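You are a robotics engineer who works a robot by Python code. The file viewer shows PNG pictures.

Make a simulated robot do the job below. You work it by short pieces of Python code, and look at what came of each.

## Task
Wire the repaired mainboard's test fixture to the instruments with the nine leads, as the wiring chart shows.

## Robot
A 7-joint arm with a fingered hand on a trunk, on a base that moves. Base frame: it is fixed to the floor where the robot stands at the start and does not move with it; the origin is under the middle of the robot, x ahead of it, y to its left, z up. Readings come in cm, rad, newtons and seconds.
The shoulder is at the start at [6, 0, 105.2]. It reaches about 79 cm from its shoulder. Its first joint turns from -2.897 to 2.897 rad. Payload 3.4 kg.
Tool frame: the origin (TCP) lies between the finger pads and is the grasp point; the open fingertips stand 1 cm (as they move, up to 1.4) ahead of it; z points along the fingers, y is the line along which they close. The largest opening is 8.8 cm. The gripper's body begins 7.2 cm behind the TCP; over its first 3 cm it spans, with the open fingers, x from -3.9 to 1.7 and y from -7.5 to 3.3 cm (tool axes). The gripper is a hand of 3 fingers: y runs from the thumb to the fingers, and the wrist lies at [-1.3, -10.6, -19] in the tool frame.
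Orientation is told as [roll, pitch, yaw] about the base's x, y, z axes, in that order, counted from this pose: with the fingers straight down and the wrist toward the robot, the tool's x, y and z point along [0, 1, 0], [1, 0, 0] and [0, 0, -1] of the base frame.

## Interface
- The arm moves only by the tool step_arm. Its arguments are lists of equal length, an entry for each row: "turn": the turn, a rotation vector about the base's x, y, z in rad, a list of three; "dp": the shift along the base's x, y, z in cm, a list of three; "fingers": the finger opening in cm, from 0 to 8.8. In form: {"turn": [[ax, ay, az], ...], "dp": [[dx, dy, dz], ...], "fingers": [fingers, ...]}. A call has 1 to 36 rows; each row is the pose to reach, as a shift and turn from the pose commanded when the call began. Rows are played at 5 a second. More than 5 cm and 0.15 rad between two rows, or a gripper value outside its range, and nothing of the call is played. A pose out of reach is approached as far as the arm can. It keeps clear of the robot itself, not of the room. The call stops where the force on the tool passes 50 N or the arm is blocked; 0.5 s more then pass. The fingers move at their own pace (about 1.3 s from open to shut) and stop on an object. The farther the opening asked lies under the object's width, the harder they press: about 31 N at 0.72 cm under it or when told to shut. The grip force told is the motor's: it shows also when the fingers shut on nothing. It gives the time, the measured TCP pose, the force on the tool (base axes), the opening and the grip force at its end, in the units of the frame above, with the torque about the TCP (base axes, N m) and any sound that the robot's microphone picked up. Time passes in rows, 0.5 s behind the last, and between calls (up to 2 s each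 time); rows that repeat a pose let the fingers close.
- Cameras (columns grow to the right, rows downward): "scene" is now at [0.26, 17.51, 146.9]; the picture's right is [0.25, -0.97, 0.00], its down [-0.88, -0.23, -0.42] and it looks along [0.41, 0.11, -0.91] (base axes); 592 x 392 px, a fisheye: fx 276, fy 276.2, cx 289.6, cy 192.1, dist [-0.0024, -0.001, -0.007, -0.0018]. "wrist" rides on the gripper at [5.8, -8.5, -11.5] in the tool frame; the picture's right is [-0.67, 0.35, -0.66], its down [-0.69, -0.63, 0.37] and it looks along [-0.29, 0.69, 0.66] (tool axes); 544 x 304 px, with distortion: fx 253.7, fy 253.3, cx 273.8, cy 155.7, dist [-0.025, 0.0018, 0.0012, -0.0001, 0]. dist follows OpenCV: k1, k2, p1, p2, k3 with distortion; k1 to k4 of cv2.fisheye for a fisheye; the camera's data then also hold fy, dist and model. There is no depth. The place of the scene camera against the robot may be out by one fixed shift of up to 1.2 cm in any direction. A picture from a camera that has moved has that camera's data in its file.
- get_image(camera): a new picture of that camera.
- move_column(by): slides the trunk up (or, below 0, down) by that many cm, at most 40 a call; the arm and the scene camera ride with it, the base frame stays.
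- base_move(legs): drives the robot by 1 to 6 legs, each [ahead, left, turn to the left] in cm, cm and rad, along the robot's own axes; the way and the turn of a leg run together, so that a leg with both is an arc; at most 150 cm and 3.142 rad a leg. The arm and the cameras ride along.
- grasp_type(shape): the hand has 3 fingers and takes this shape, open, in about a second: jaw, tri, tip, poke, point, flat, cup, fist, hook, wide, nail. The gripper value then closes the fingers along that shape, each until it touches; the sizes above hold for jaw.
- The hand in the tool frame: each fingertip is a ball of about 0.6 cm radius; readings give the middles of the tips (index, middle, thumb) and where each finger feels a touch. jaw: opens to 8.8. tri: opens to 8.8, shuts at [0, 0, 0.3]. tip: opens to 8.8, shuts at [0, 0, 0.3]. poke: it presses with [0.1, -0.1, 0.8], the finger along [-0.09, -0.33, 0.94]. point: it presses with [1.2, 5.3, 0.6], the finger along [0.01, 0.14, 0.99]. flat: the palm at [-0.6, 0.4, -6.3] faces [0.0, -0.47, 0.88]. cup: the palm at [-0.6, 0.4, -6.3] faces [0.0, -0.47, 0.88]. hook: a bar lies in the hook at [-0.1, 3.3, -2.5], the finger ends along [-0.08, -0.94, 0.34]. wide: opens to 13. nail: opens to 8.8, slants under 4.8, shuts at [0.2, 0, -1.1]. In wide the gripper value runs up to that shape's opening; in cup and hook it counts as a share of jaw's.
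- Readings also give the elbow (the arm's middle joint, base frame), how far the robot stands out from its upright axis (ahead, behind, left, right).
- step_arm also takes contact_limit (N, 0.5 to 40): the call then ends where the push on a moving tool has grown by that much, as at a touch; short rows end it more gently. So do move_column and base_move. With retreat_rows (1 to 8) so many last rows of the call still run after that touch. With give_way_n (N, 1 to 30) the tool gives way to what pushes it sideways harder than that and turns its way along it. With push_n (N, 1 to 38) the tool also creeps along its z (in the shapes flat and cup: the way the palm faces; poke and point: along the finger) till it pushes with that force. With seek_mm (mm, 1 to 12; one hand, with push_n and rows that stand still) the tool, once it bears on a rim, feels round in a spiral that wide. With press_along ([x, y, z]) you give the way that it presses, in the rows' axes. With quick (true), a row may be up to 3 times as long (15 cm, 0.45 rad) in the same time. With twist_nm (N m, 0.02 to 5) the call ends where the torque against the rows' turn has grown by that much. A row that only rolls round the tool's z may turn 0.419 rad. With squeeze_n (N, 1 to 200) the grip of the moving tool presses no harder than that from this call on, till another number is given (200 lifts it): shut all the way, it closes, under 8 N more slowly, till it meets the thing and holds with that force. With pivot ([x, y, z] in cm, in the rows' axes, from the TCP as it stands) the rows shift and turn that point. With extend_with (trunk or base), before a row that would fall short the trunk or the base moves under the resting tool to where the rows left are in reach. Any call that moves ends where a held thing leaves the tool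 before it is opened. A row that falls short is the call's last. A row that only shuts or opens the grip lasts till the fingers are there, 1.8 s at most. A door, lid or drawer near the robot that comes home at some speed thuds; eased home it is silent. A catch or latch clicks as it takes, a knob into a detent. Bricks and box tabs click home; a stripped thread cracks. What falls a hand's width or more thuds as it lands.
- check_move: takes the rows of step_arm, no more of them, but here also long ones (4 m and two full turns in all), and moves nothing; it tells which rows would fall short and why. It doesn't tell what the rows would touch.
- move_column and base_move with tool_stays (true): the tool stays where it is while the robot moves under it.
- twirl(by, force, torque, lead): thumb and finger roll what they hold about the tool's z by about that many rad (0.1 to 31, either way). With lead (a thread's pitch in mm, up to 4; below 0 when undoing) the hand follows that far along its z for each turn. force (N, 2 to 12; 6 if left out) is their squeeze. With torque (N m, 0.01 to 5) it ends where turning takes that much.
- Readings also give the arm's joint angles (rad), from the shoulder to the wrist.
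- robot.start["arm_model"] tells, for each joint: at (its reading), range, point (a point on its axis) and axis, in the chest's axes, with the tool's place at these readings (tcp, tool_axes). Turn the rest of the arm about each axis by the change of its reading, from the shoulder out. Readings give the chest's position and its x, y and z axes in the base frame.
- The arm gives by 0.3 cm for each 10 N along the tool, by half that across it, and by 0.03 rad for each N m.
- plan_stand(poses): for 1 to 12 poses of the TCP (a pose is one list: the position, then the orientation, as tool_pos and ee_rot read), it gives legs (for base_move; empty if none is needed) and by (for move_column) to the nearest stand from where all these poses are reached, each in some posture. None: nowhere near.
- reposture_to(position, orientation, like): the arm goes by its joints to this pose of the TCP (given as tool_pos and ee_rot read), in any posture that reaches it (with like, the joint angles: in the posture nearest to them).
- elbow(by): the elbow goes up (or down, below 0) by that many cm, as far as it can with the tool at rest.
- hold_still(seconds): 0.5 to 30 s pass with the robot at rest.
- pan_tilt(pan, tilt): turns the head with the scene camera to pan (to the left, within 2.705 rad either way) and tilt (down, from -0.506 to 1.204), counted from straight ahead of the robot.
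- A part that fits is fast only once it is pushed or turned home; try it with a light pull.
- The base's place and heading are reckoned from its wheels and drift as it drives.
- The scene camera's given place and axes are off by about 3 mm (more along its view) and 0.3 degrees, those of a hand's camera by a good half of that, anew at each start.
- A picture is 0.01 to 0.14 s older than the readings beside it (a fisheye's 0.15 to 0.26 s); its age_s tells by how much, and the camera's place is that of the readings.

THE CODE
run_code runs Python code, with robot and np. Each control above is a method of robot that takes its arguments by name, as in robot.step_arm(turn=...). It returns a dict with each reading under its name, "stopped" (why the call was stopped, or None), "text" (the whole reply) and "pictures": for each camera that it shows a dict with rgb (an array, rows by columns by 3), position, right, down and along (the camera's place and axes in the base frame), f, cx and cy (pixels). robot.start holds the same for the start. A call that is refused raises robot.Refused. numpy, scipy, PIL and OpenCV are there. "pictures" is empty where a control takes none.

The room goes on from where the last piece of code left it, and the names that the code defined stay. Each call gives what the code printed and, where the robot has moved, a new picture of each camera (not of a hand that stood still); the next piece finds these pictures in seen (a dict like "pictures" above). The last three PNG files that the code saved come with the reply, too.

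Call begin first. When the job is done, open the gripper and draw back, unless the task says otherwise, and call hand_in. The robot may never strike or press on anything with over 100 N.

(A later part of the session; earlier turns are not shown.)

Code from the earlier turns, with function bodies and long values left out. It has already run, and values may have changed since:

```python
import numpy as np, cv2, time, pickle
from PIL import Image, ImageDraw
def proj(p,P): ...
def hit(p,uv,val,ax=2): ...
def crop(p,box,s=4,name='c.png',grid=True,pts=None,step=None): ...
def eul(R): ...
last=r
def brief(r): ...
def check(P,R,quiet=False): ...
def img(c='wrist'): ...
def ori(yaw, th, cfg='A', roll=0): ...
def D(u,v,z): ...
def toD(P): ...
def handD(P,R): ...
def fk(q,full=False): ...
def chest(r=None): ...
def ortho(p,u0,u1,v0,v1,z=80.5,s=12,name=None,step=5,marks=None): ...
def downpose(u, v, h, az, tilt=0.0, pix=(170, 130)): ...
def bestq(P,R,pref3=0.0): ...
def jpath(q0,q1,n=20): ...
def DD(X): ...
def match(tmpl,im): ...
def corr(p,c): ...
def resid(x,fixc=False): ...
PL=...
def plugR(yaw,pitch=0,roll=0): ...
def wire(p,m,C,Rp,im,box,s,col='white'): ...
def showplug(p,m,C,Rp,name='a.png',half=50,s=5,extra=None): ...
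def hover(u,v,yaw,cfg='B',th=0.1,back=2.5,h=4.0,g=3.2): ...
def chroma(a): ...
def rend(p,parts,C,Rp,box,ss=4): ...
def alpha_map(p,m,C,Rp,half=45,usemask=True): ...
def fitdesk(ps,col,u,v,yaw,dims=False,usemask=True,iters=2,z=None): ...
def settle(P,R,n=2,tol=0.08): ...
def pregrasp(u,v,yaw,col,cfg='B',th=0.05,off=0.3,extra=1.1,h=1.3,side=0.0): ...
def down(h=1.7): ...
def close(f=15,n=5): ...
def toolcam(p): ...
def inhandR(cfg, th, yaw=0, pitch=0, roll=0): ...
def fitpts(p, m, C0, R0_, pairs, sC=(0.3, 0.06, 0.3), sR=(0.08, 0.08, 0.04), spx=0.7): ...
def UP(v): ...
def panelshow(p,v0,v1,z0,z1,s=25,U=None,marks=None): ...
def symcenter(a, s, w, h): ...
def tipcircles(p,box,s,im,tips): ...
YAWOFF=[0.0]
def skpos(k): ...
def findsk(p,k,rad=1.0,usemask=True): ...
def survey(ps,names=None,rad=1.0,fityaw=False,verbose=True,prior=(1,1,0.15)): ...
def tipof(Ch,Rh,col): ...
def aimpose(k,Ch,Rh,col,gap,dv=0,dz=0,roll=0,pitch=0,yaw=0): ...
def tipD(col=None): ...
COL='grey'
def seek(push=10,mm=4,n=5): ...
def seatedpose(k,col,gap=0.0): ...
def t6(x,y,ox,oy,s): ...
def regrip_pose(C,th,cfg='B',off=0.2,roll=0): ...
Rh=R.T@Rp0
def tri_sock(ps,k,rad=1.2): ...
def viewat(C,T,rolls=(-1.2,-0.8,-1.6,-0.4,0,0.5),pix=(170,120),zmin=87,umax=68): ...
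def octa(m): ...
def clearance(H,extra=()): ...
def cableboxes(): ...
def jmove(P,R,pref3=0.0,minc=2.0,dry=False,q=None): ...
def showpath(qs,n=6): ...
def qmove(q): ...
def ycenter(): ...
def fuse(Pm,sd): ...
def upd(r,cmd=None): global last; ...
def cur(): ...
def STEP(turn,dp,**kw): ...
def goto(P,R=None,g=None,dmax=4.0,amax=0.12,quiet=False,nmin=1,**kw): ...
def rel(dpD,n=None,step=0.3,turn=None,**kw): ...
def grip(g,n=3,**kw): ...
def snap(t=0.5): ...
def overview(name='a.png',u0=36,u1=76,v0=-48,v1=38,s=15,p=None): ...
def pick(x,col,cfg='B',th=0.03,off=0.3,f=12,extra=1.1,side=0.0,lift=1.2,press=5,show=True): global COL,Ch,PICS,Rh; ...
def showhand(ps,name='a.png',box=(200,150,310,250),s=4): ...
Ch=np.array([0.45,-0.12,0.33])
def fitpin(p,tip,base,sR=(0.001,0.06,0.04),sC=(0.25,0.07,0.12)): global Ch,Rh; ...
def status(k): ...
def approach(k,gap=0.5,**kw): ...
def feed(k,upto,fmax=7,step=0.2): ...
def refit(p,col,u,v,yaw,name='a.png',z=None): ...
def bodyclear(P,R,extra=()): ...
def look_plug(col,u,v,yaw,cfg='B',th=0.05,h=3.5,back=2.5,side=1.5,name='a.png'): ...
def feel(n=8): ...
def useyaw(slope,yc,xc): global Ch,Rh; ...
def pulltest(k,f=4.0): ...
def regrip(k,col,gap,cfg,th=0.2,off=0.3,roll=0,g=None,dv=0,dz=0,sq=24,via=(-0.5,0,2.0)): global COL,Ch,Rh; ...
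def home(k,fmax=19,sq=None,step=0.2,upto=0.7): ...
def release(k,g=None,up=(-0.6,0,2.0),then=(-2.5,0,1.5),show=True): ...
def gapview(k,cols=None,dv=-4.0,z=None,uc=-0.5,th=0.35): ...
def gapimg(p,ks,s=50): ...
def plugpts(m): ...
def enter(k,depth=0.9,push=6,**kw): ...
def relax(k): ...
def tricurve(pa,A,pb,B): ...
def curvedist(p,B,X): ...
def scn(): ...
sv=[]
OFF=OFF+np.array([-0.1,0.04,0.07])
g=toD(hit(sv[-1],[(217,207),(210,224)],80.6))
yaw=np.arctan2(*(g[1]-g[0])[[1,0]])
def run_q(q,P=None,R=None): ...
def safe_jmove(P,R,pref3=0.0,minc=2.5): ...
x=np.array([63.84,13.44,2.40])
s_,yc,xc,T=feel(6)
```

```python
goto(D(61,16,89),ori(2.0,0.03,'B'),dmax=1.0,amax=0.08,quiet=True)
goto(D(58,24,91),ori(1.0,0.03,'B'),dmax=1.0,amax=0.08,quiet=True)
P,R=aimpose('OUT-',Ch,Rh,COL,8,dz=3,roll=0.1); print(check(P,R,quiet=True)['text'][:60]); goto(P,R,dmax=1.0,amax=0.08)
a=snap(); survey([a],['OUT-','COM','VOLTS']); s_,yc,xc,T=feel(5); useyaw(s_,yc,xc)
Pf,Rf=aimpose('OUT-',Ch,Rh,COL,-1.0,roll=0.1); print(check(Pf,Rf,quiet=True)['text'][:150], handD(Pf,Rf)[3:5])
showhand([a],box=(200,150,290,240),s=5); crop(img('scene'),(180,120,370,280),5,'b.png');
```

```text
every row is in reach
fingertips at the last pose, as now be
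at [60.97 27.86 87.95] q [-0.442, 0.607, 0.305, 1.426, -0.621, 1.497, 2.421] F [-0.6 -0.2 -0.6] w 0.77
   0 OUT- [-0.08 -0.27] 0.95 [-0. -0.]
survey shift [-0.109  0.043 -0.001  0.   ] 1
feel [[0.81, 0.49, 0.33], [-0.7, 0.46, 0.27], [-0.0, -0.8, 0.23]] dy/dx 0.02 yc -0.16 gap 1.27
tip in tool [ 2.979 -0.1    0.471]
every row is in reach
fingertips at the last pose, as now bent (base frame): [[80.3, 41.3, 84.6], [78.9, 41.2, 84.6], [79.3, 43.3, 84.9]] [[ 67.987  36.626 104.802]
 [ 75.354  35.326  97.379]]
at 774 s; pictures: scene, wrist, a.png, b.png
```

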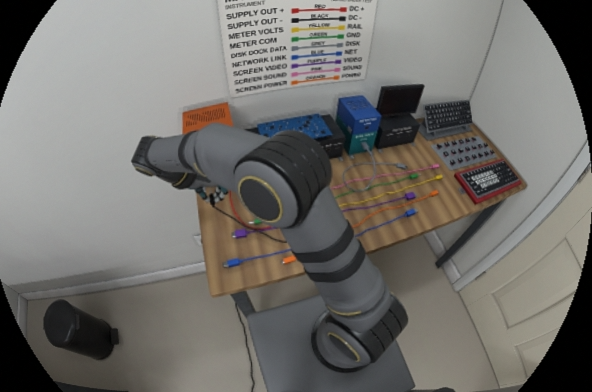

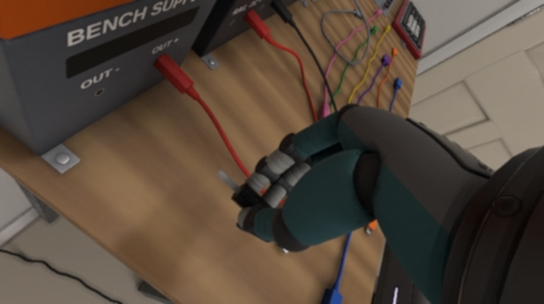

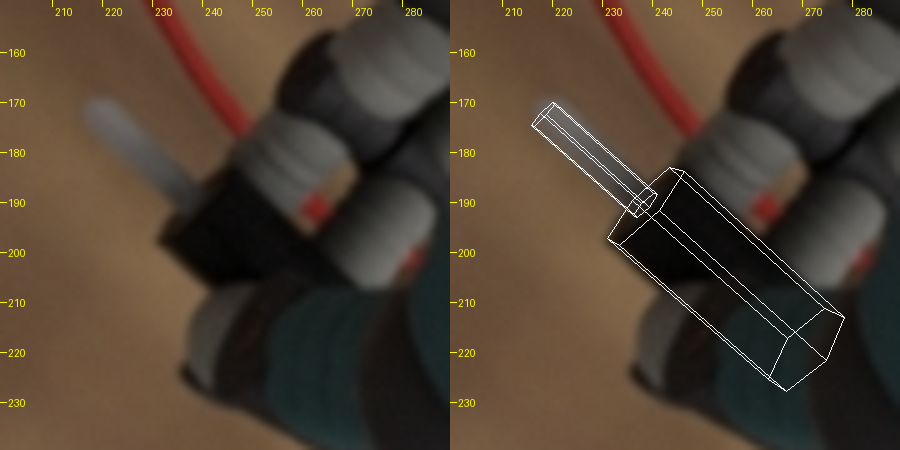

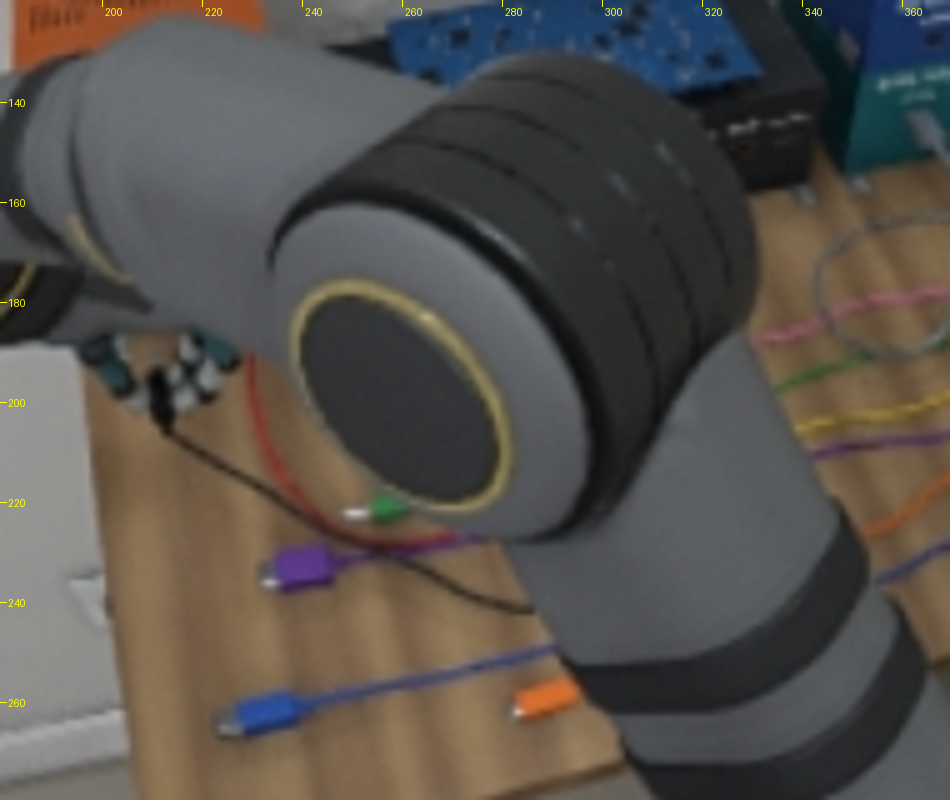

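```python
fitpin(a,(217.6,170.4),(238,190.3))
OFF=OFF+np.array([-0.05,0,-0.06])
t=enter('OUT-',roll=0.1)
```

```text
shift [ 0.076 -0.017  0.001] turn deg [ 0.    -0.852 -0.872] res [ 0.2  0.6 -0.2 -0.6]
Ch [ 0.097 -0.183  0.377] tip [ 3.055 -0.079  0.428]
  in,left,up [-0.49 -0.08  0.03] F [ 0.   0.1 -0.3] T [-0.   -0.01 -0.01] w 0.84 touch [[0.68, 0.41, 0.27], [-0.7, 0.39, 0.27], [-0.04, -0.87, 0.16]]  
  in,left,up [-0.25 -0.1   0.02] F [ 0.   0.3 -0.3] T [-0.03 -0.02 -0.01] w 0.86 touch [[0.7, 0.44, 0.26], [-0.76, 0.47, 0.28], [-0.07, -0.81, 0.14]]  
  in,left,up [-0.04 -0.13  0.01] F [ 0.5 -0.4  0.2] T [-0.03  0.   -0.04] w 0.87 touch [[0.63, 0.52, 0.25], [-0.51, 0.47, 0.24], [-0.05, -0.72, 0.18]]  
  in,left,up [ 0.2  -0.11  0.  ] F [ 0.2  0.2 -0.2] T [ 0.01  0.02 -0.02] w 0.79 touch [[0.77, 0.5, 0.24], [-0.6, 0.52, 0.31], [-0.02, -0.78, 0.18]]  
  in,left,up [ 0.39 -0.12  0.03] F [-0.4  0.4 -0.5] T [-0.01 -0.06 -0.01] w 0.79 touch [[0.84, 0.5, 0.31], [-0.62, 0.52, 0.28], [0.09, -0.78, 0.23]]  
  in,left,up [ 0.57 -0.11  0.04] F [-1.1 -1.5 -0.3] T [ 0.01  0.02 -0.03] w 0.79 touch [[0.78, 0.48, 0.27], [-0.64, 0.52, 0.34], [-0.02, -0.79, 0.2]]  
  in,left,up [ 0.66 -0.08  0.02] F [-3.7 -0.8  1. ] T [ 0.01  0.02 -0.02] w 0.79 touch [[0.78, 0.45, 0.31], [-0.61, 0.53, 0.26], [0.0, -0.8, 0.17]]  
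  in,left,up [ 0.86 -0.04 -0.04] F [-2.8  0.2  0.6] T [-0.02  0.    0.03] w 0.79 touch [[0.76, 0.49, 0.27], [-0.73, 0.39, 0.26], [0.12, -0.78, 0.2]]  
  in,left,up [ 1.05 -0.04 -0.02] F [-3.   0.1  0.4] T [-0.03 -0.01  0.  ] w 0.79 touch [[0.69, 0.6, 0.31], [-0.71, 0.39, 0.31], [-0.03, -0.78, 0.16]]
at 788 s; pictures: scene, wrist
```

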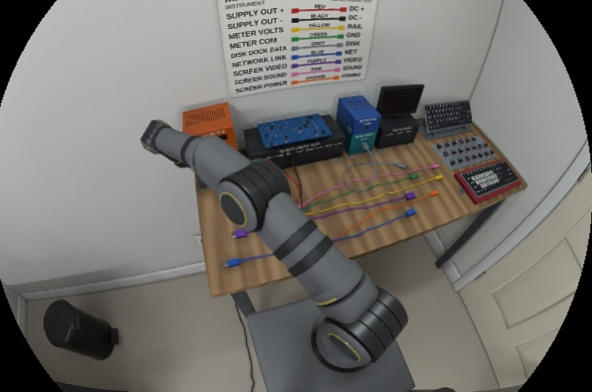

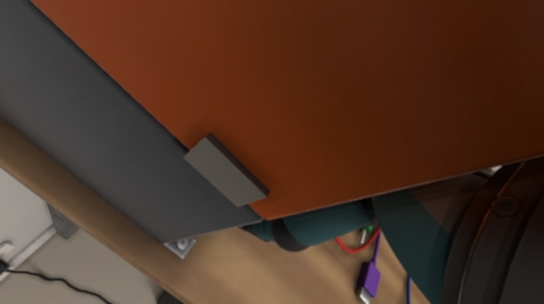

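```python
def finish(k,cfg,th=0.2,roll=0,bias=0.1,g=None,off=0.3,sq=24,dv=None,dz=None):
    t=relax(k); gap=PL[COL]['TL']-t[0]+bias
    grip(g or PL[COL]['W']+0.7,4); status(k)
    regrip(k,COL,gap,cfg,th=th,via=None,roll=roll,off=off,sq=sq,dv=float(np.clip(t[1],-0.15,0.15))*0.5 if dv is None else dv,dz=0 if dz is None else dz)
    return home(k)
ok=finish('OUT-','B',th=0.22,roll=0.1,bias=0.15)
```

```text
in,left,up [ 0.98 -0.04 -0.  ] F [-0.8  0.  -0.3] T [ 0.02 -0.    0.02] w 0.8 touch [[0.7, 0.59, 0.23], [-0.74, 0.32, 0.31], [0.0, -0.79, 0.21]]  
  in,left,up [ 0.98 -0.05 -0.  ] F [ 0.1  0.1 -0.1] T [ 0.03 -0.    0.02] w 1.84 touch None  
Ch [ 0.194 -0.082  0.285]
  in,left,up [ 0.83 -0.04  0.  ] F [ 0.2 -0.1  0.4] T [-0.02 -0.04  0.  ] w 0.68 touch [[0.63, 0.62, 0.4], [-0.53, 0.52, 0.31], [-0.03, -0.63, 0.23]]  
  in,left,up [ 0.96 -0.08  0.03] F [-3.  -1.   0.3] T [-0.02  0.02 -0.01] w 0.69 touch [[0.66, 0.55, 0.44], [-0.58, 0.57, 0.28], [0.01, -0.63, 0.2]]  
  in,left,up [ 1.06 -0.08 -0.03] F [-7.3 -0.5  1.3] T [-0.01  0.    0.  ] w 0.69 touch [[0.58, 0.54, 0.37], [-0.64, 0.62, 0.27], [0.06, -0.73, 0.19]]  
  in,left,up [ 1.14 -0.1   0.  ] F [-8.4 -1.6  0.5] T [-0.03  0.01 -0.03] w 0.69 touch [[0.56, 0.63, 0.42], [-0.6, 0.57, 0.37], [-0.02, -0.67, 0.2]]  
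  in,left,up [ 1.27 -0.02 -0.01] F [-9.4 -0.3  1. ] T [ 0.01  0.02 -0.03] w 0.68 touch [[0.61, 0.55, 0.34], [-0.7, 0.61, 0.26], [-0.08, -0.68, 0.16]]  
  in,left,up [ 1.41 -0.05  0.05] F [-12.1  -2.3   1.2] T [-0.04  0.04 -0.04] w 0.63 touch [[0.62, 0.6, 0.35], [-0.75, 0.64, 0.26], [-0.1, -0.76, 0.17]]  
  in,left,up [ 1.69 -0.08  0.05] F [-9.1 -1.2  1.1] T [-0.02 -0.01 -0.01] w 0.63 touch [[0.68, 0.57, 0.32], [-0.7, 0.64, 0.34], [-0.08, -0.7, 0.25]] snap 
SNAP
at 800 s; pictures: scene, wrist
```

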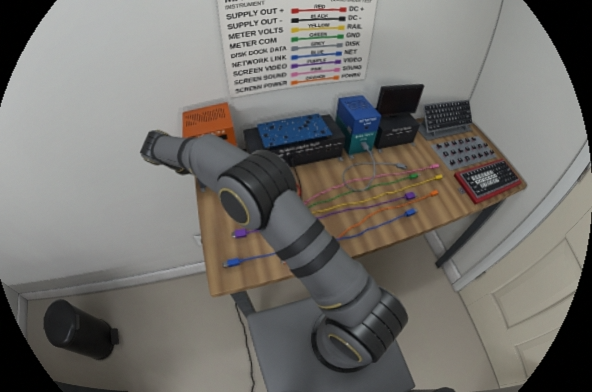

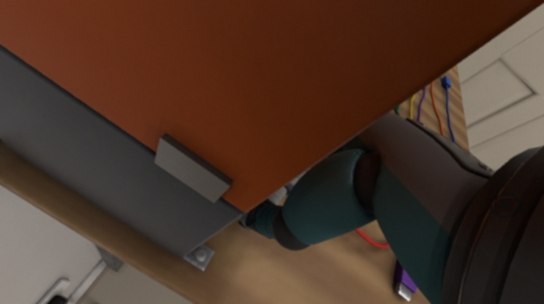

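```python
pulltest('OUT-'); p=release('OUT-',up=(-0.9,0,1.8),then=(-2.2,0,1.5))
rel([-7,-2,7],step=2)
safe_jmove(D(52,-22,104),ori(np.pi/2,0.1,'B'),pref3=0.6)
upd(robot.pan_tilt(pan=-0.15,tilt=0.85))
overview('b.png',v0=-30,s=19);
```

```text
in,left,up [ 1.46 -0.09 -0.01] F [4.  1.3 2.1] T [-0.01  0.01  0.13] w 0.62 touch [[0.69, 0.58, 0.43], [-0.66, 0.6, 0.28], [0.07, -0.72, 0.18]]  
  in,left,up [ 1.55 -0.09 -0.04] F [0.1 0.5 0.7] T [-0.04  0.01 -0.01] w 1.99 touch None  
  at [ 52. -22. 104.] [1.272, 0.159, 0.288, 1.552, 0.579, 1.192, -1.115]
at 817 s; pictures: scene, wrist, a.png, b.png
```

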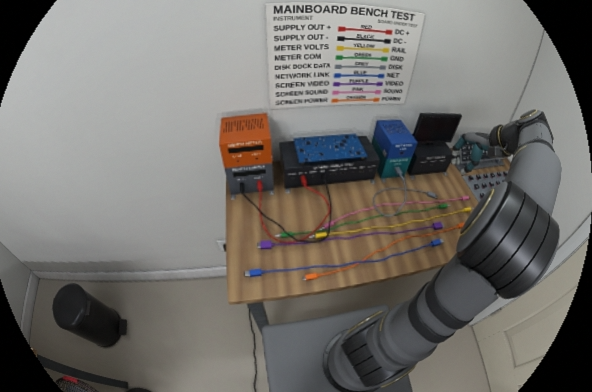

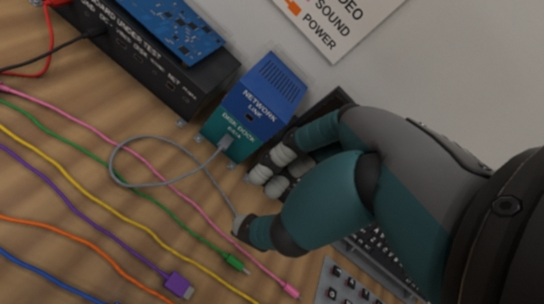

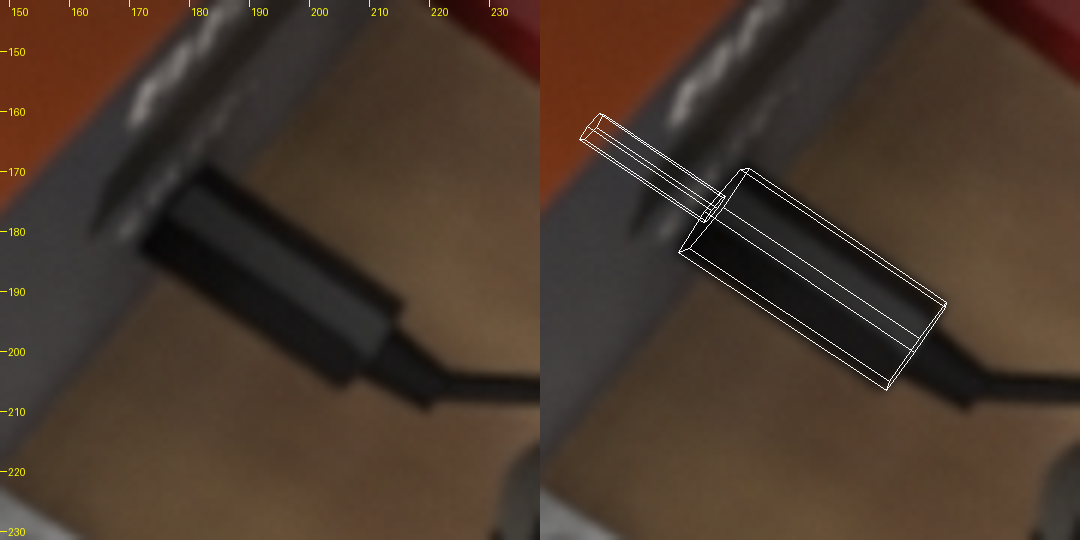

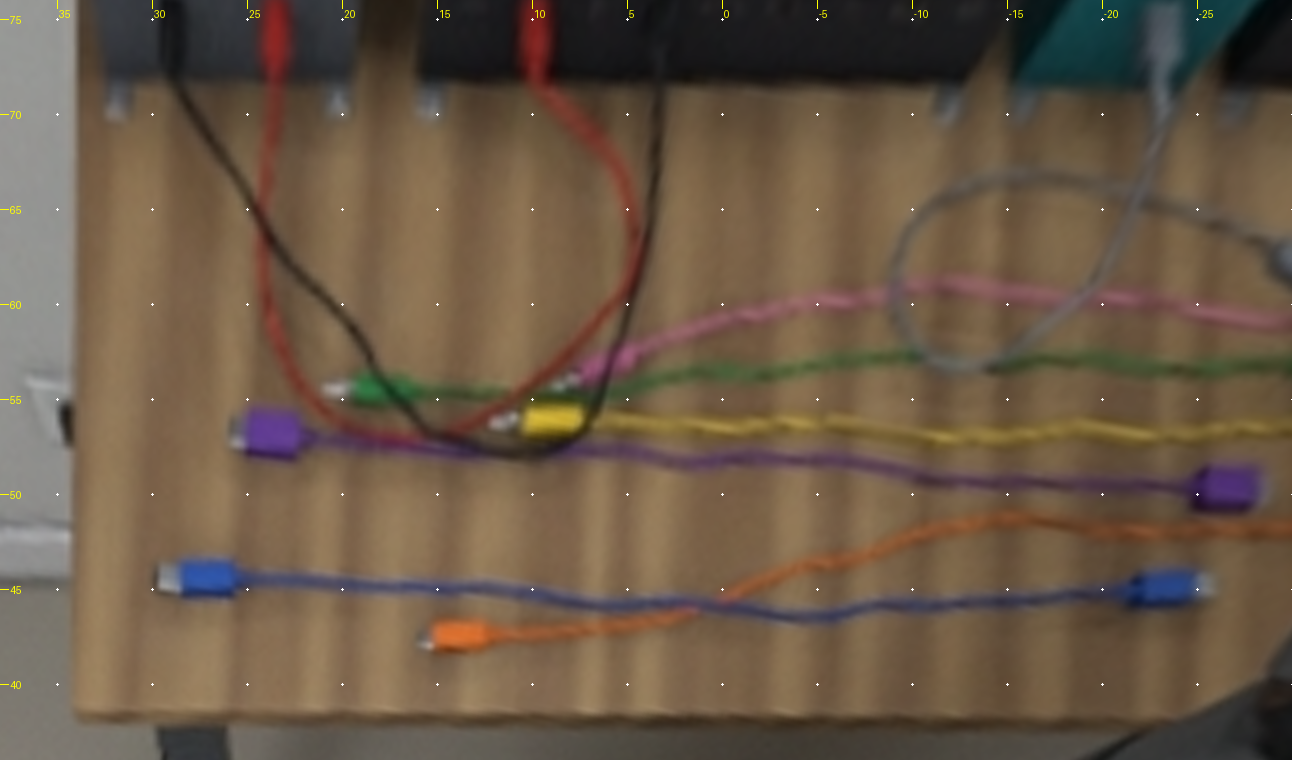

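```python
safe_jmove(D(53,-36,95),ori(-np.pi/2,0.02,'A'),pref3=0.0)
x,p=look_plug('yellow',53.8,-40.0,-np.pi/2,'A',th=0.02,side=1.0,back=2.0)
```

```text
at [ 53.  -35.9  95.1] [1.223, 0.648, 0.161, 1.136, 0.529, 1.1, -1.3]
clear 5.4
fit [ 54.411 -40.32   -1.571] 0.061 [1.244, 1.037, 0.152, 0.815, 0.524, 1.075, -1.395]
at 825 s; pictures: scene, wrist, a.png
```

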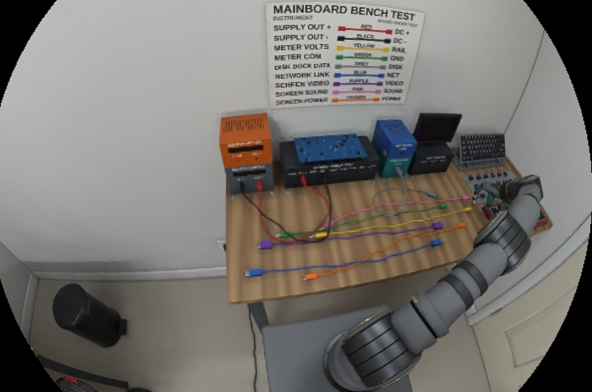

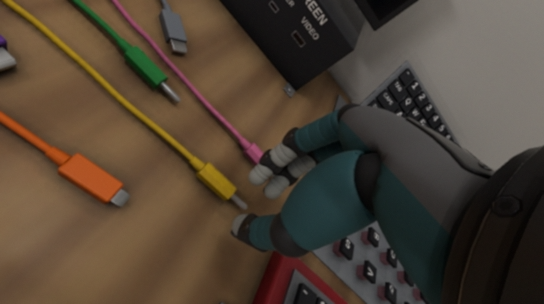

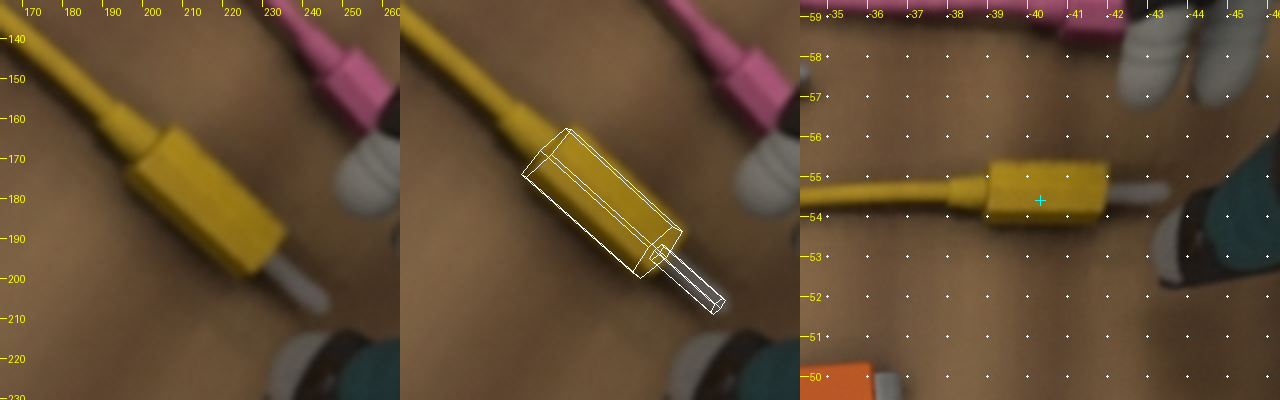

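```python
x=np.array([54.46,-40.42,-1.571])
pc=pick(x,'yellow','A',th=0.02,off=0.25,extra=0.85,press=5,lift=1.5,show=False)
snap(1); s_,yc,xc,T=feel(5); useyaw(s_,yc,xc); a=snap()
R=ori(-np.pi/2,0.02,'A')
goto(D(54.2,-41.5,90),R,dmax=0.8,contact_limit=3)
print(check(D(53.8,-41,104),R,quiet=True)['text'][:200])
goto(D(53.8,-41,100),R,dmax=0.8,contact_limit=3); b=snap()
showhand([a,b],box=(215,160,295,235),s=5); overview('b.png',v0=-30,s=15);
```

```text
t 826.7 pos [74.04, -27.59, 82.26] rot [-0.019, -0.001, 0.148] F [-1.0, 0.1, -0.1] T [-0.01, -0.03, -0.04] w 1.99 gf 0.1 stop None
    joint angles: [1.218, 0.997, 0.169, 0.962, 0.538, 0.96, -1.419]
    joints allow a turn about the tool's z of: [2.443, -0.175]
down: z 81.0 [[1.18, 1.71, 1.06], None, [0.34, -2.02, 1.04]] True
pressed z 80.98 [0.01, -0.45, 3.62] [None, [-1.0, 1.51, 0.99], [0.31, -2.01, 0.94]]
shut w 0.56 12.2 [-1.79, -0.39, 5.95] [[0.77, 0.39, 0.37], [-0.69, 0.32, 0.42], [0.14, -1.12, 0.61]] [[0.7, 0.84, 0.32], [-0.74, 0.71, 0.28], [-0.1, -1.22, 0.33]]
by desk fit [-0.323  0.05   0.459]
lifted w 0.55 12.4 [[0.68, 0.55, 0.36], [-0.7, 0.38, 0.36], [0.04, -1.0, 0.41]] [[0.7, 0.84, 0.32], [-0.74, 0.71, 0.28], [-0.1, -1.22, 0.33]] None
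feel [[0.65, 0.48, 0.42], [-0.79, 0.38, 0.38], [-0.02, -0.89, 0.43]] dy/dx 0.07 yc -0.23 gap 1.32
tip in tool [-3.276 -0.453  0.515]
at [ 54.16 -41.5   89.89] q [1.204, 0.988, 0.141, 0.724, 0.499, 1.173, -1.286] F [ 0.1 -0.9 -0.7] w 0.37
would fall short: row 2 (row 2: the arm is stretched; short by 6.1 cm and 0.0 rad; the last pose is in reach with the trunk moved by 10.0 cm; with extend_with the robot looks for a place from which th
t 849.1 pos [73.51, -28.55, 98.46] rot [-0.03, -0.002, 0.149] F [0.4, -0.5, 0.5] T [-0.02, -0.01, 0.01] w 0.31 gf 11.8 stop None
    touch: [[0.62, 0.36, 0.42], [-0.78, 0.39, 0.43], [-0.05, -0.91, 0.4]]
    joint angles: [1.161, 1.141, 0.115, 0.157, 0.463, 1.527, -1.086]
    out of reach, approached as far as the arm can: row 12 (row 12: the arm is stretched; short by 0.9 cm and 0.0 rad)
    joints allow a turn about the tool's z of: [0.0, 0.0]
Traceback (most recent call last):
  File "code114", line 8, in <module>
    goto(D(53.8,-41,100),R,dmax=0.8,contact_limit=3); b=snap()
    ~~~~^^^^^^^^^^^^^^^^^^^^^^^^^^^^^^^^^^^^^^^^^^^^
  File "code56", line 33, in goto
    if r['stopped'] or np.linalg.norm(np.array(r['tool_pos'])-P)>0.7: brief(r); raise RuntimeError('goto: '+str(r['stopped']))
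                                                                                ^^^^^^^^^^^^^^^^^^^^^^^^^^^^^^^^^^^^^^^^^^^^^^
RuntimeError: goto: None
at 849 s; pictures: scene, wrist
```

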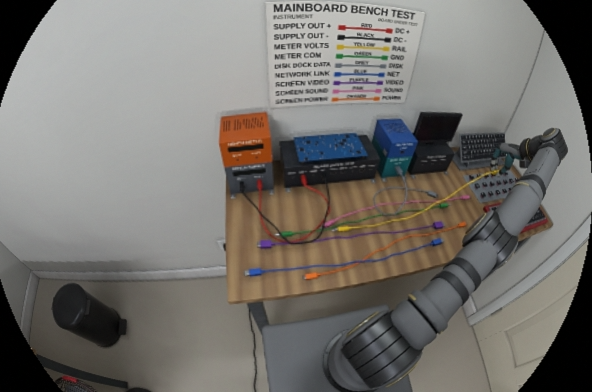

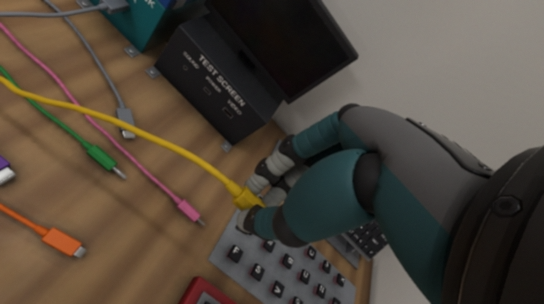

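```python
r=upd(robot.move_column(by=8,contact_limit=4)); print(toD(cur()[0]),r['stopped'],r.get('touch'))
b=snap(); showhand([a,b],box=(215,160,295,235),s=5); overview('b.png',v0=-30,s=15);
```

```text
[ 53.88  -40.953 106.34 ] None [[0.69, 0.28, 0.25], [-0.75, 0.36, 0.35], [-0.09, -0.9, 0.42]]
at 856 s; pictures: scene, wrist, a.png, b.png
```

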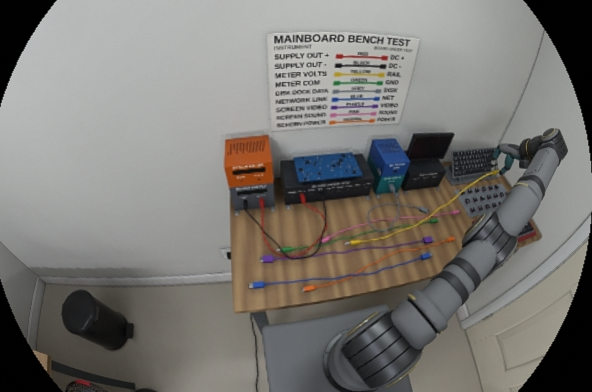

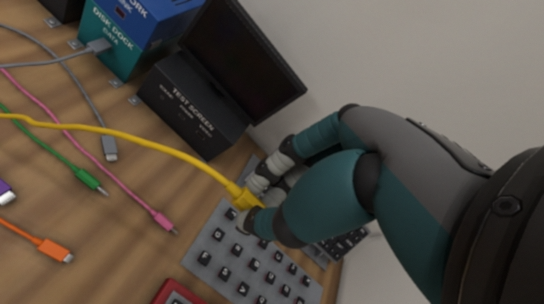

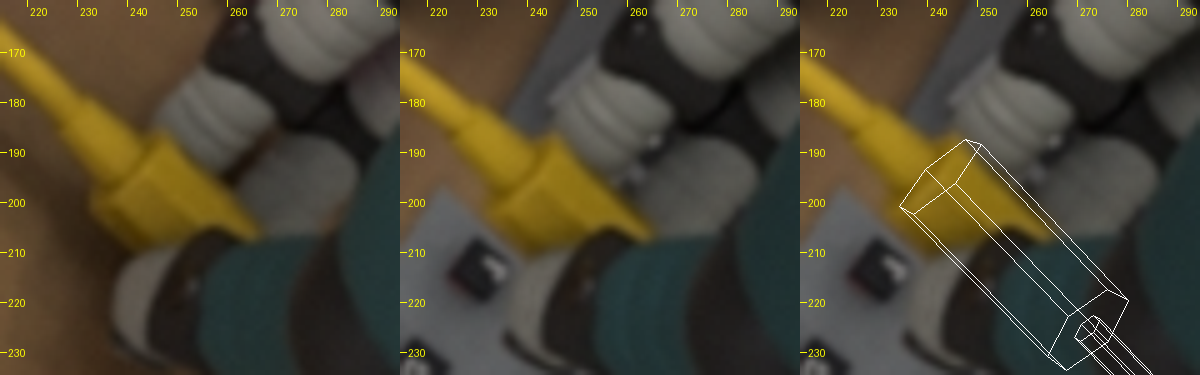

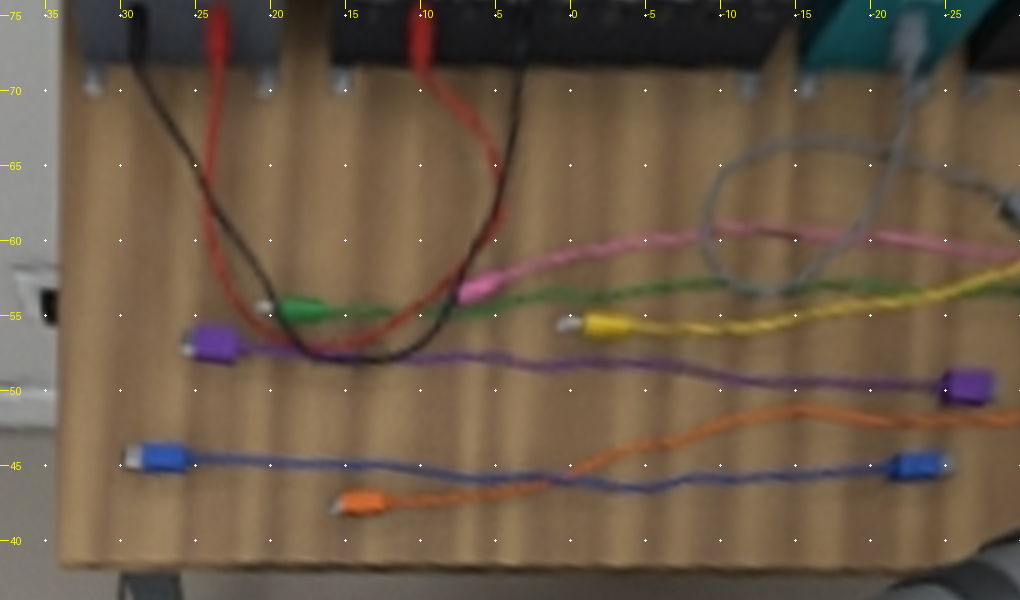

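```python
goto(D(57,-22,110),ori(-1.2,0.02,'A'),dmax=1.2,amax=0.08)
goto(D(62,0,108),ori(-0.5,0.02,'A'),dmax=1.2,amax=0.08)
r=upd(robot.move_column(by=-8,contact_limit=4))
goto(D(63,13.6,94),ori(0,0.02,'A'),dmax=1.2,amax=0.08)
P,R=aimpose('RAIL',Ch,Rh,COL,3.2,dz=0.7); goto(P,R,dmax=1.0,contact_limit=3); b=snap()
s_,yc,xc,T=feel(6); useyaw(s_,yc,xc)
pts=proj(b,DD([skpos(k) for k in ('RAIL','DC+','GND')]))
a1=np.array(crop(b,(190,120,370,304),3,None,pts=pts)); a2=np.array(crop(img('scene'),(220,150,430,288),4,None))
Image.fromarray(np.hstack([a1,a2])).save('a.png')
```

```text
at [ 56.88 -22.03 110.15] q [1.077, 0.346, 0.208, 1.353, 0.56, 1.264, -1.384] F [ 0.5  0.6 -0.9] w 0.39
at [ 62.17   0.2  108.11] q [0.876, 0.267, 0.522, 1.559, 0.525, 1.285, -1.592] F [ 0.  -0.5 -0.6] w 0.38
at [62.94 13.49 93.9 ] q [0.613, 0.445, 0.639, 1.576, 0.408, 1.225, -1.747] F [ 1.   0.6 -0.7] w 0.34
at [65.45 13.89 85.71] q [0.522, 0.695, 0.595, 1.501, 0.314, 1.114, -1.831] F [-1.2 -0.1  0. ] w 0.34
feel [[0.73, 0.35, 0.37], [-0.73, 0.39, 0.4], [-0.05, -0.9, 0.4]] dy/dx -0.031 yc -0.26 gap 1.27
tip in tool [-3.281 -0.164  0.515]
at 880 s; pictures: scene, wrist, a.png
```

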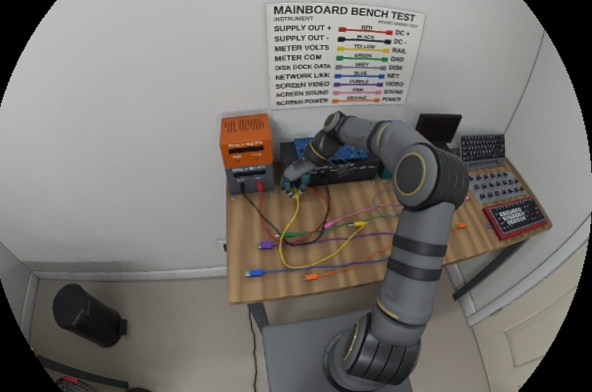

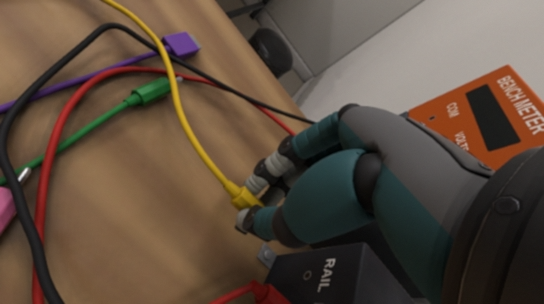

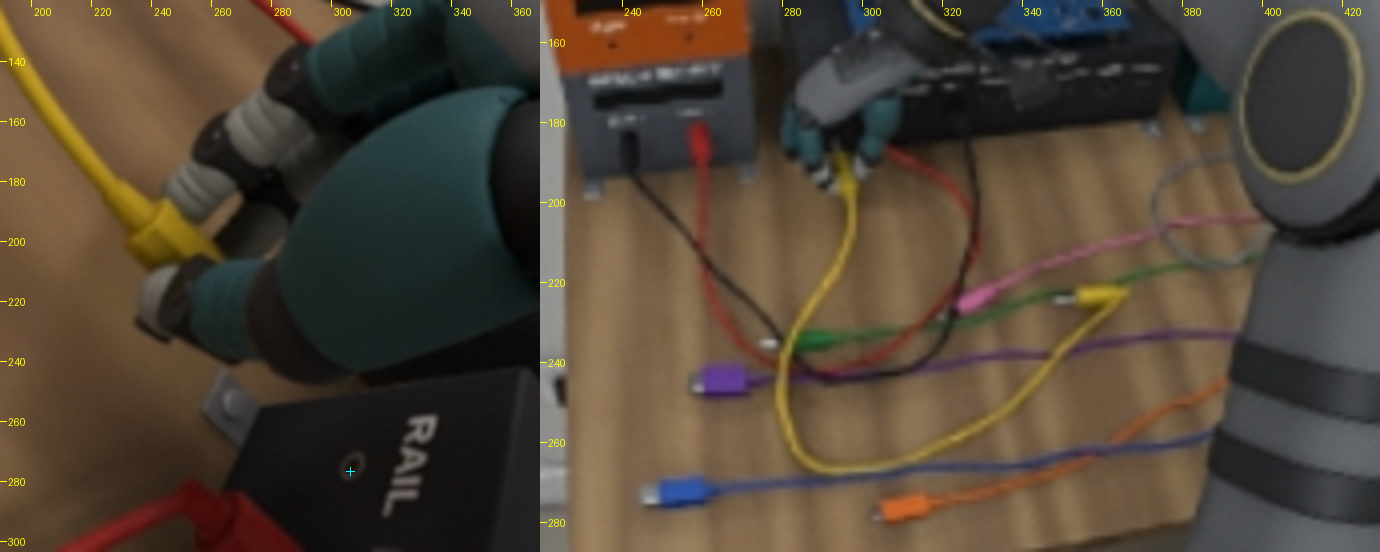

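```python
import inspect
t=enter('RAIL',dv=0.08,dz=0.03)
print(t)
```

```text
  in,left,up [-0.49  0.18  0.01] F [-0.1  0.1 -0.3] T [-0.02  0.02  0.03] w 0.26 touch [[0.7, 0.38, 0.4], [-0.72, 0.4, 0.31], [0.0, -0.89, 0.35]]  
  in,left,up [-0.3   0.17  0.02] F [ 0.4 -0.3 -0.1] T [0.   0.02 0.01] w 0.26 touch [[0.66, 0.38, 0.37], [-0.73, 0.31, 0.33], [0.04, -0.92, 0.38]]  
  in,left,up [-0.1   0.14  0.03] F [ 0.9  0.3 -0.2] T [-0.02  0.    0.04] w 0.26 touch [[0.68, 0.44, 0.44], [-0.73, 0.29, 0.39], [-0.03, -0.85, 0.46]]  
  in,left,up [0.07 0.13 0.1 ] F [ 0.7 -0.5  0.6] T [0.02 0.03 0.01] w 0.25 touch [[0.77, 0.41, 0.44], [-0.7, 0.32, 0.33], [-0.01, -0.91, 0.41]]  
  in,left,up [0.26 0.12 0.1 ] F [-0.2  0.   0.1] T [-0.03  0.01  0.01] w 0.25 touch [[0.69, 0.41, 0.35], [-0.67, 0.34, 0.45], [0.02, -0.92, 0.49]]  
  in,left,up [0.47 0.11 0.1 ] F [-0.9  0.9  0. ] T [0.01 0.04 0.01] w 0.27 touch [[0.75, 0.41, 0.35], [-0.76, 0.19, 0.43], [0.11, -0.94, 0.38]]  
  in,left,up [0.64 0.09 0.08] F [-1.1  1.6 -0.3] T [0.01 0.04 0.02] w 0.28 touch [[0.68, 0.44, 0.44], [-0.71, 0.34, 0.31], [0.06, -0.96, 0.4]]  
  in,left,up [0.79 0.12 0.06] F [-3.3  1.3  0.5] T [ 0.01  0.02 -0.04] w 0.28 touch [[0.78, 0.41, 0.49], [-0.62, 0.38, 0.44], [0.01, -0.9, 0.37]]  
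  in,left,up [0.92 0.08 0.04] F [-2.4  1.7  0. ] T [0.03 0.02 0.02] w 0.28 touch [[0.72, 0.36, 0.41], [-0.66, 0.41, 0.45], [0.03, -0.92, 0.42]]  
[0.922 0.083 0.037]
at 892 s; pictures: scene, wrist
```

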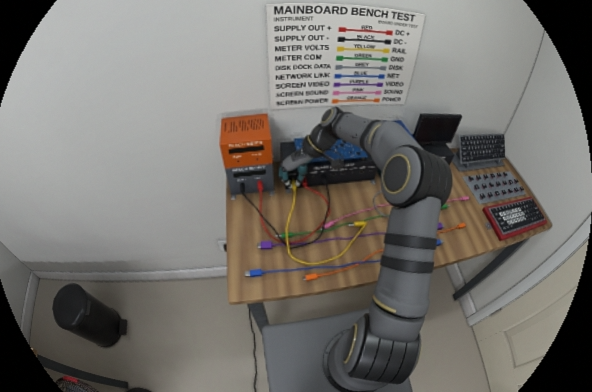

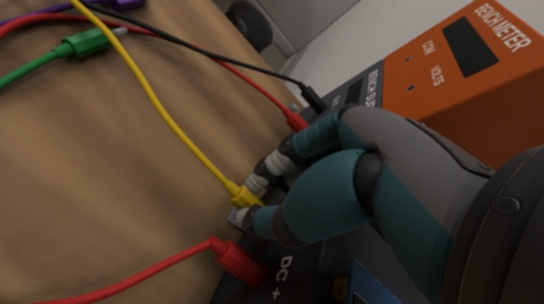

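```python
ok=finish('RAIL','A',th=0.2)
print(ok)
```

```text
in,left,up [0.84 0.07 0.05] F [-1.6  0.8 -0.7] T [-0.01 -0.02 -0.01] w 0.38 touch [[0.68, 0.4, 0.39], [-0.66, 0.43, 0.36], [0.0, -0.96, 0.37]]  
  in,left,up [0.9  0.06 0.05] F [-0.4  0.2 -0.1] T [ 0.   -0.05  0.01] w 1.97 touch None  
Ch [-0.258 -0.165  0.28 ]
  in,left,up [0.74 0.02 0.  ] F [ 1.1 -0.4  0.2] T [ 0.02 -0.01 -0.02] w 0.54 touch [[0.71, 0.49, 0.31], [-0.73, 0.54, 0.38], [-0.06, -0.8, 0.26]]  
  in,left,up [ 0.9  -0.03  0.02] F [-1.3 -1.1  0. ] T [-0.03  0.05 -0.07] w 0.51 touch [[0.8, 0.5, 0.32], [-0.75, 0.54, 0.36], [-0.07, -0.83, 0.28]]  
  in,left,up [ 0.99 -0.14  0.05] F [-3.6 -1.1  0.7] T [-0.01  0.01  0.01] w 0.51 touch [[0.76, 0.53, 0.3], [-0.7, 0.47, 0.44], [0.0, -0.85, 0.31]]  
  in,left,up [ 1.08 -0.01  0.17] F [-5.5 -0.3  0.2] T [ 0.    0.03 -0.03] w 0.51 touch [[0.82, 0.57, 0.29], [-0.71, 0.5, 0.37], [0.15, -0.76, 0.28]]  
  in,left,up [ 1.21 -0.04  0.21] F [-7.5 -0.4  1.4] T [-0.01  0.03 -0.03] w 0.51 touch [[0.76, 0.54, 0.3], [-0.72, 0.41, 0.4], [0.07, -0.81, 0.28]]  
  in,left,up [ 1.28 -0.03  0.22] F [-13.   -0.1   1.4] T [ 0.03 -0.02  0.06] w 0.6 touch [[0.73, 0.48, 0.31], [-1.16, 0.41, 0.43], [0.02, -0.8, 0.32]]  
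  in,left,up [ 1.32 -0.03  0.25] F [-15.   -0.2   0.4] T [-0.02  0.05  0.07] w 0.6 touch [[0.81, 0.52, 0.29], [-1.2, 0.35, 0.54], [0.1, -0.73, 0.29]]  
  in,left,up [ 1.58 -0.07  0.2 ] F [-9.  -2.7  1. ] T [-0.01  0.02 -0.08] w 0.54 touch [[0.36, 0.42, 0.29], [-0.66, 0.52, 0.4], [-0.01, -0.77, 0.25]] snap 
SNAP
True
at 905 s; pictures: scene, wrist
```

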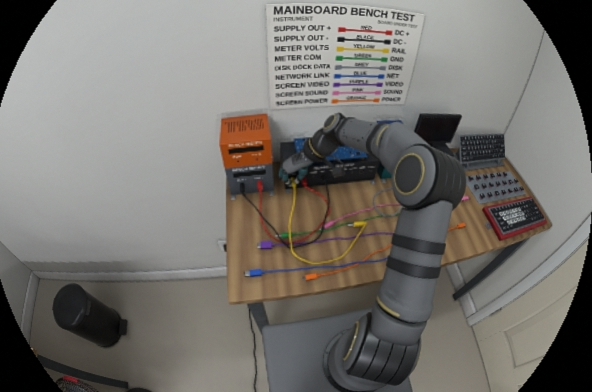

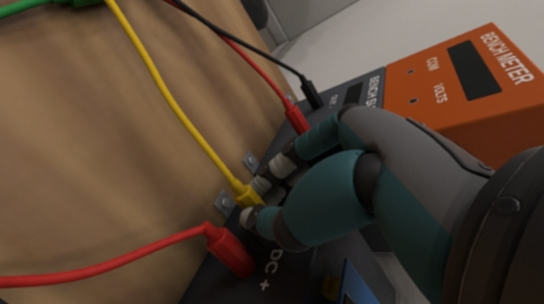

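```python
pulltest('RAIL'); p=release('RAIL')
```

```text
in,left,up [ 1.19 -0.14  0.26] F [ 4.8 -1.6  0.9] T [ 0.    0.   -0.07] w 0.62 touch [[0.36, 0.45, 0.2], [-1.26, 0.45, 0.45], [-0.41, -0.83, 0.28]]  
  in,left,up [ 1.25 -0.11  0.25] F [ 0.2 -0.3  0.4] T [ 0.02 -0.02 -0.01] w 2.14 touch None  
at 915 s; pictures: scene, wrist, a.png
```

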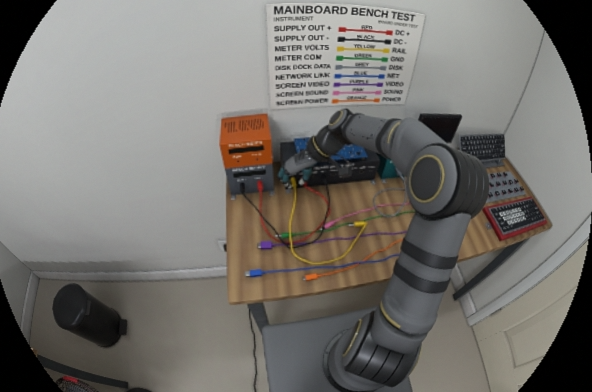

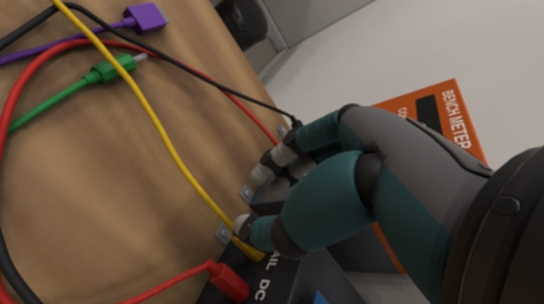

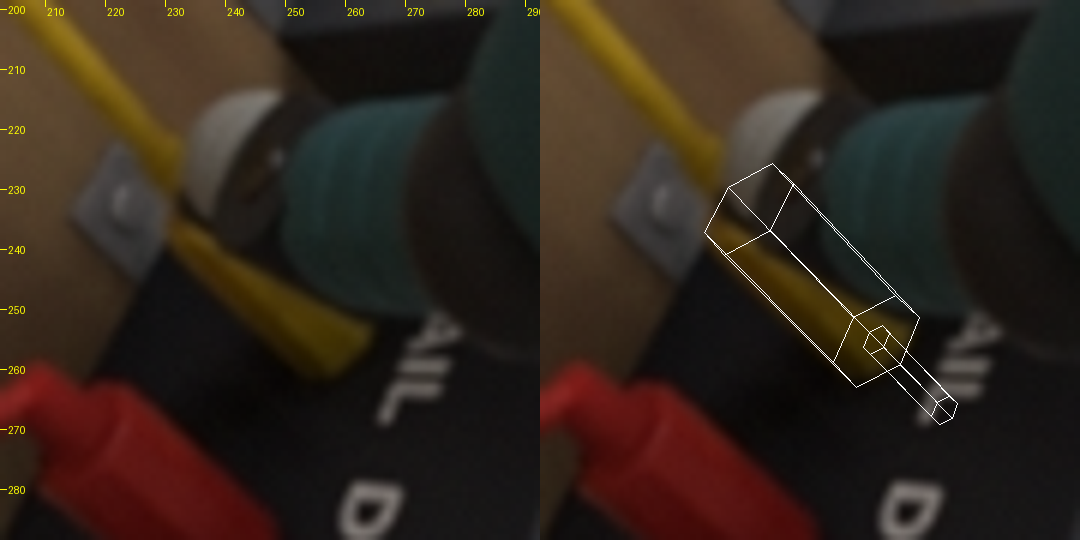

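```python
rel([-4,0,7],step=2,contact_limit=5)
P,R=downpose(52,2,108,-0.8)
safe_jmove(P,R); p=snap()
ortho(p,38,74,-22,34,z=80.5,s=20,name='a.png'); print(last['joint angles'])
```

```text
  at [50.5  4.6 92.7] [0.422, -0.323, 0.017, 2.389, 0.339, 0.897, 0.981]
[0.422, -0.323, 0.017, 2.388, 0.339, 0.897, 0.979]
at 924 s; pictures: scene, wrist, a.png
```

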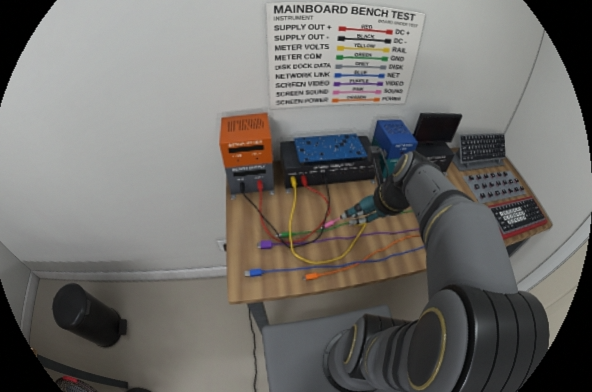

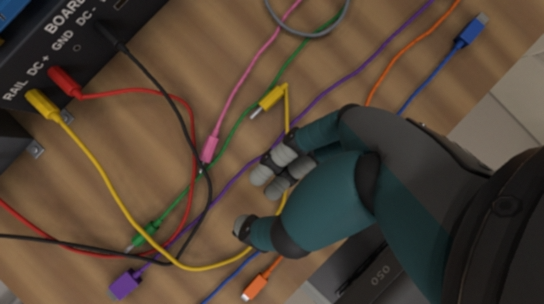

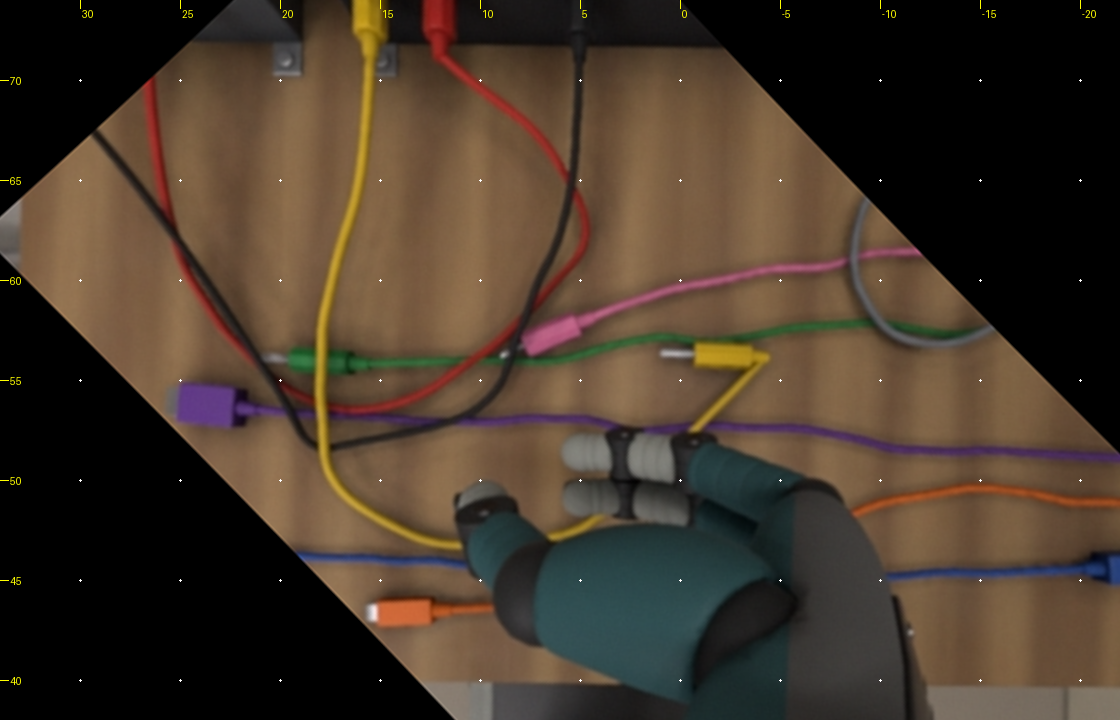

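```python
R=ori(np.pi/2,0.05,'B'); 
print(check(D(54.7,0.3,88),R)['text'][:200])
goto(D(54.7,0.3,88),R,g=2.4,quiet=True,contact_limit=5)
x,p=look_plug('yellow',56.15,-2.2,np.pi/2,'B')
```

```text
every row is in reach
fingertips at the last pose, as now bent (base frame): [[69.8, 13.3, 87.8], [70.0, 12.0, 87.6], [66.7, 12.1, 87.8]]
every row is in reach
fingertips at the last pose, as now bent (base frame): [[69.8, 13.3, 87.8], [70.0, 12.0, 87.6], [66.7, 12.1, 87.8]]
clear 9.0
fit [56.203 -2.229  1.502] 0.101 [-0.052, 0.024, -0.627, 2.386, 1.129, 0.422, -1.539]
at 931 s; pictures: scene, wrist, a.png
```

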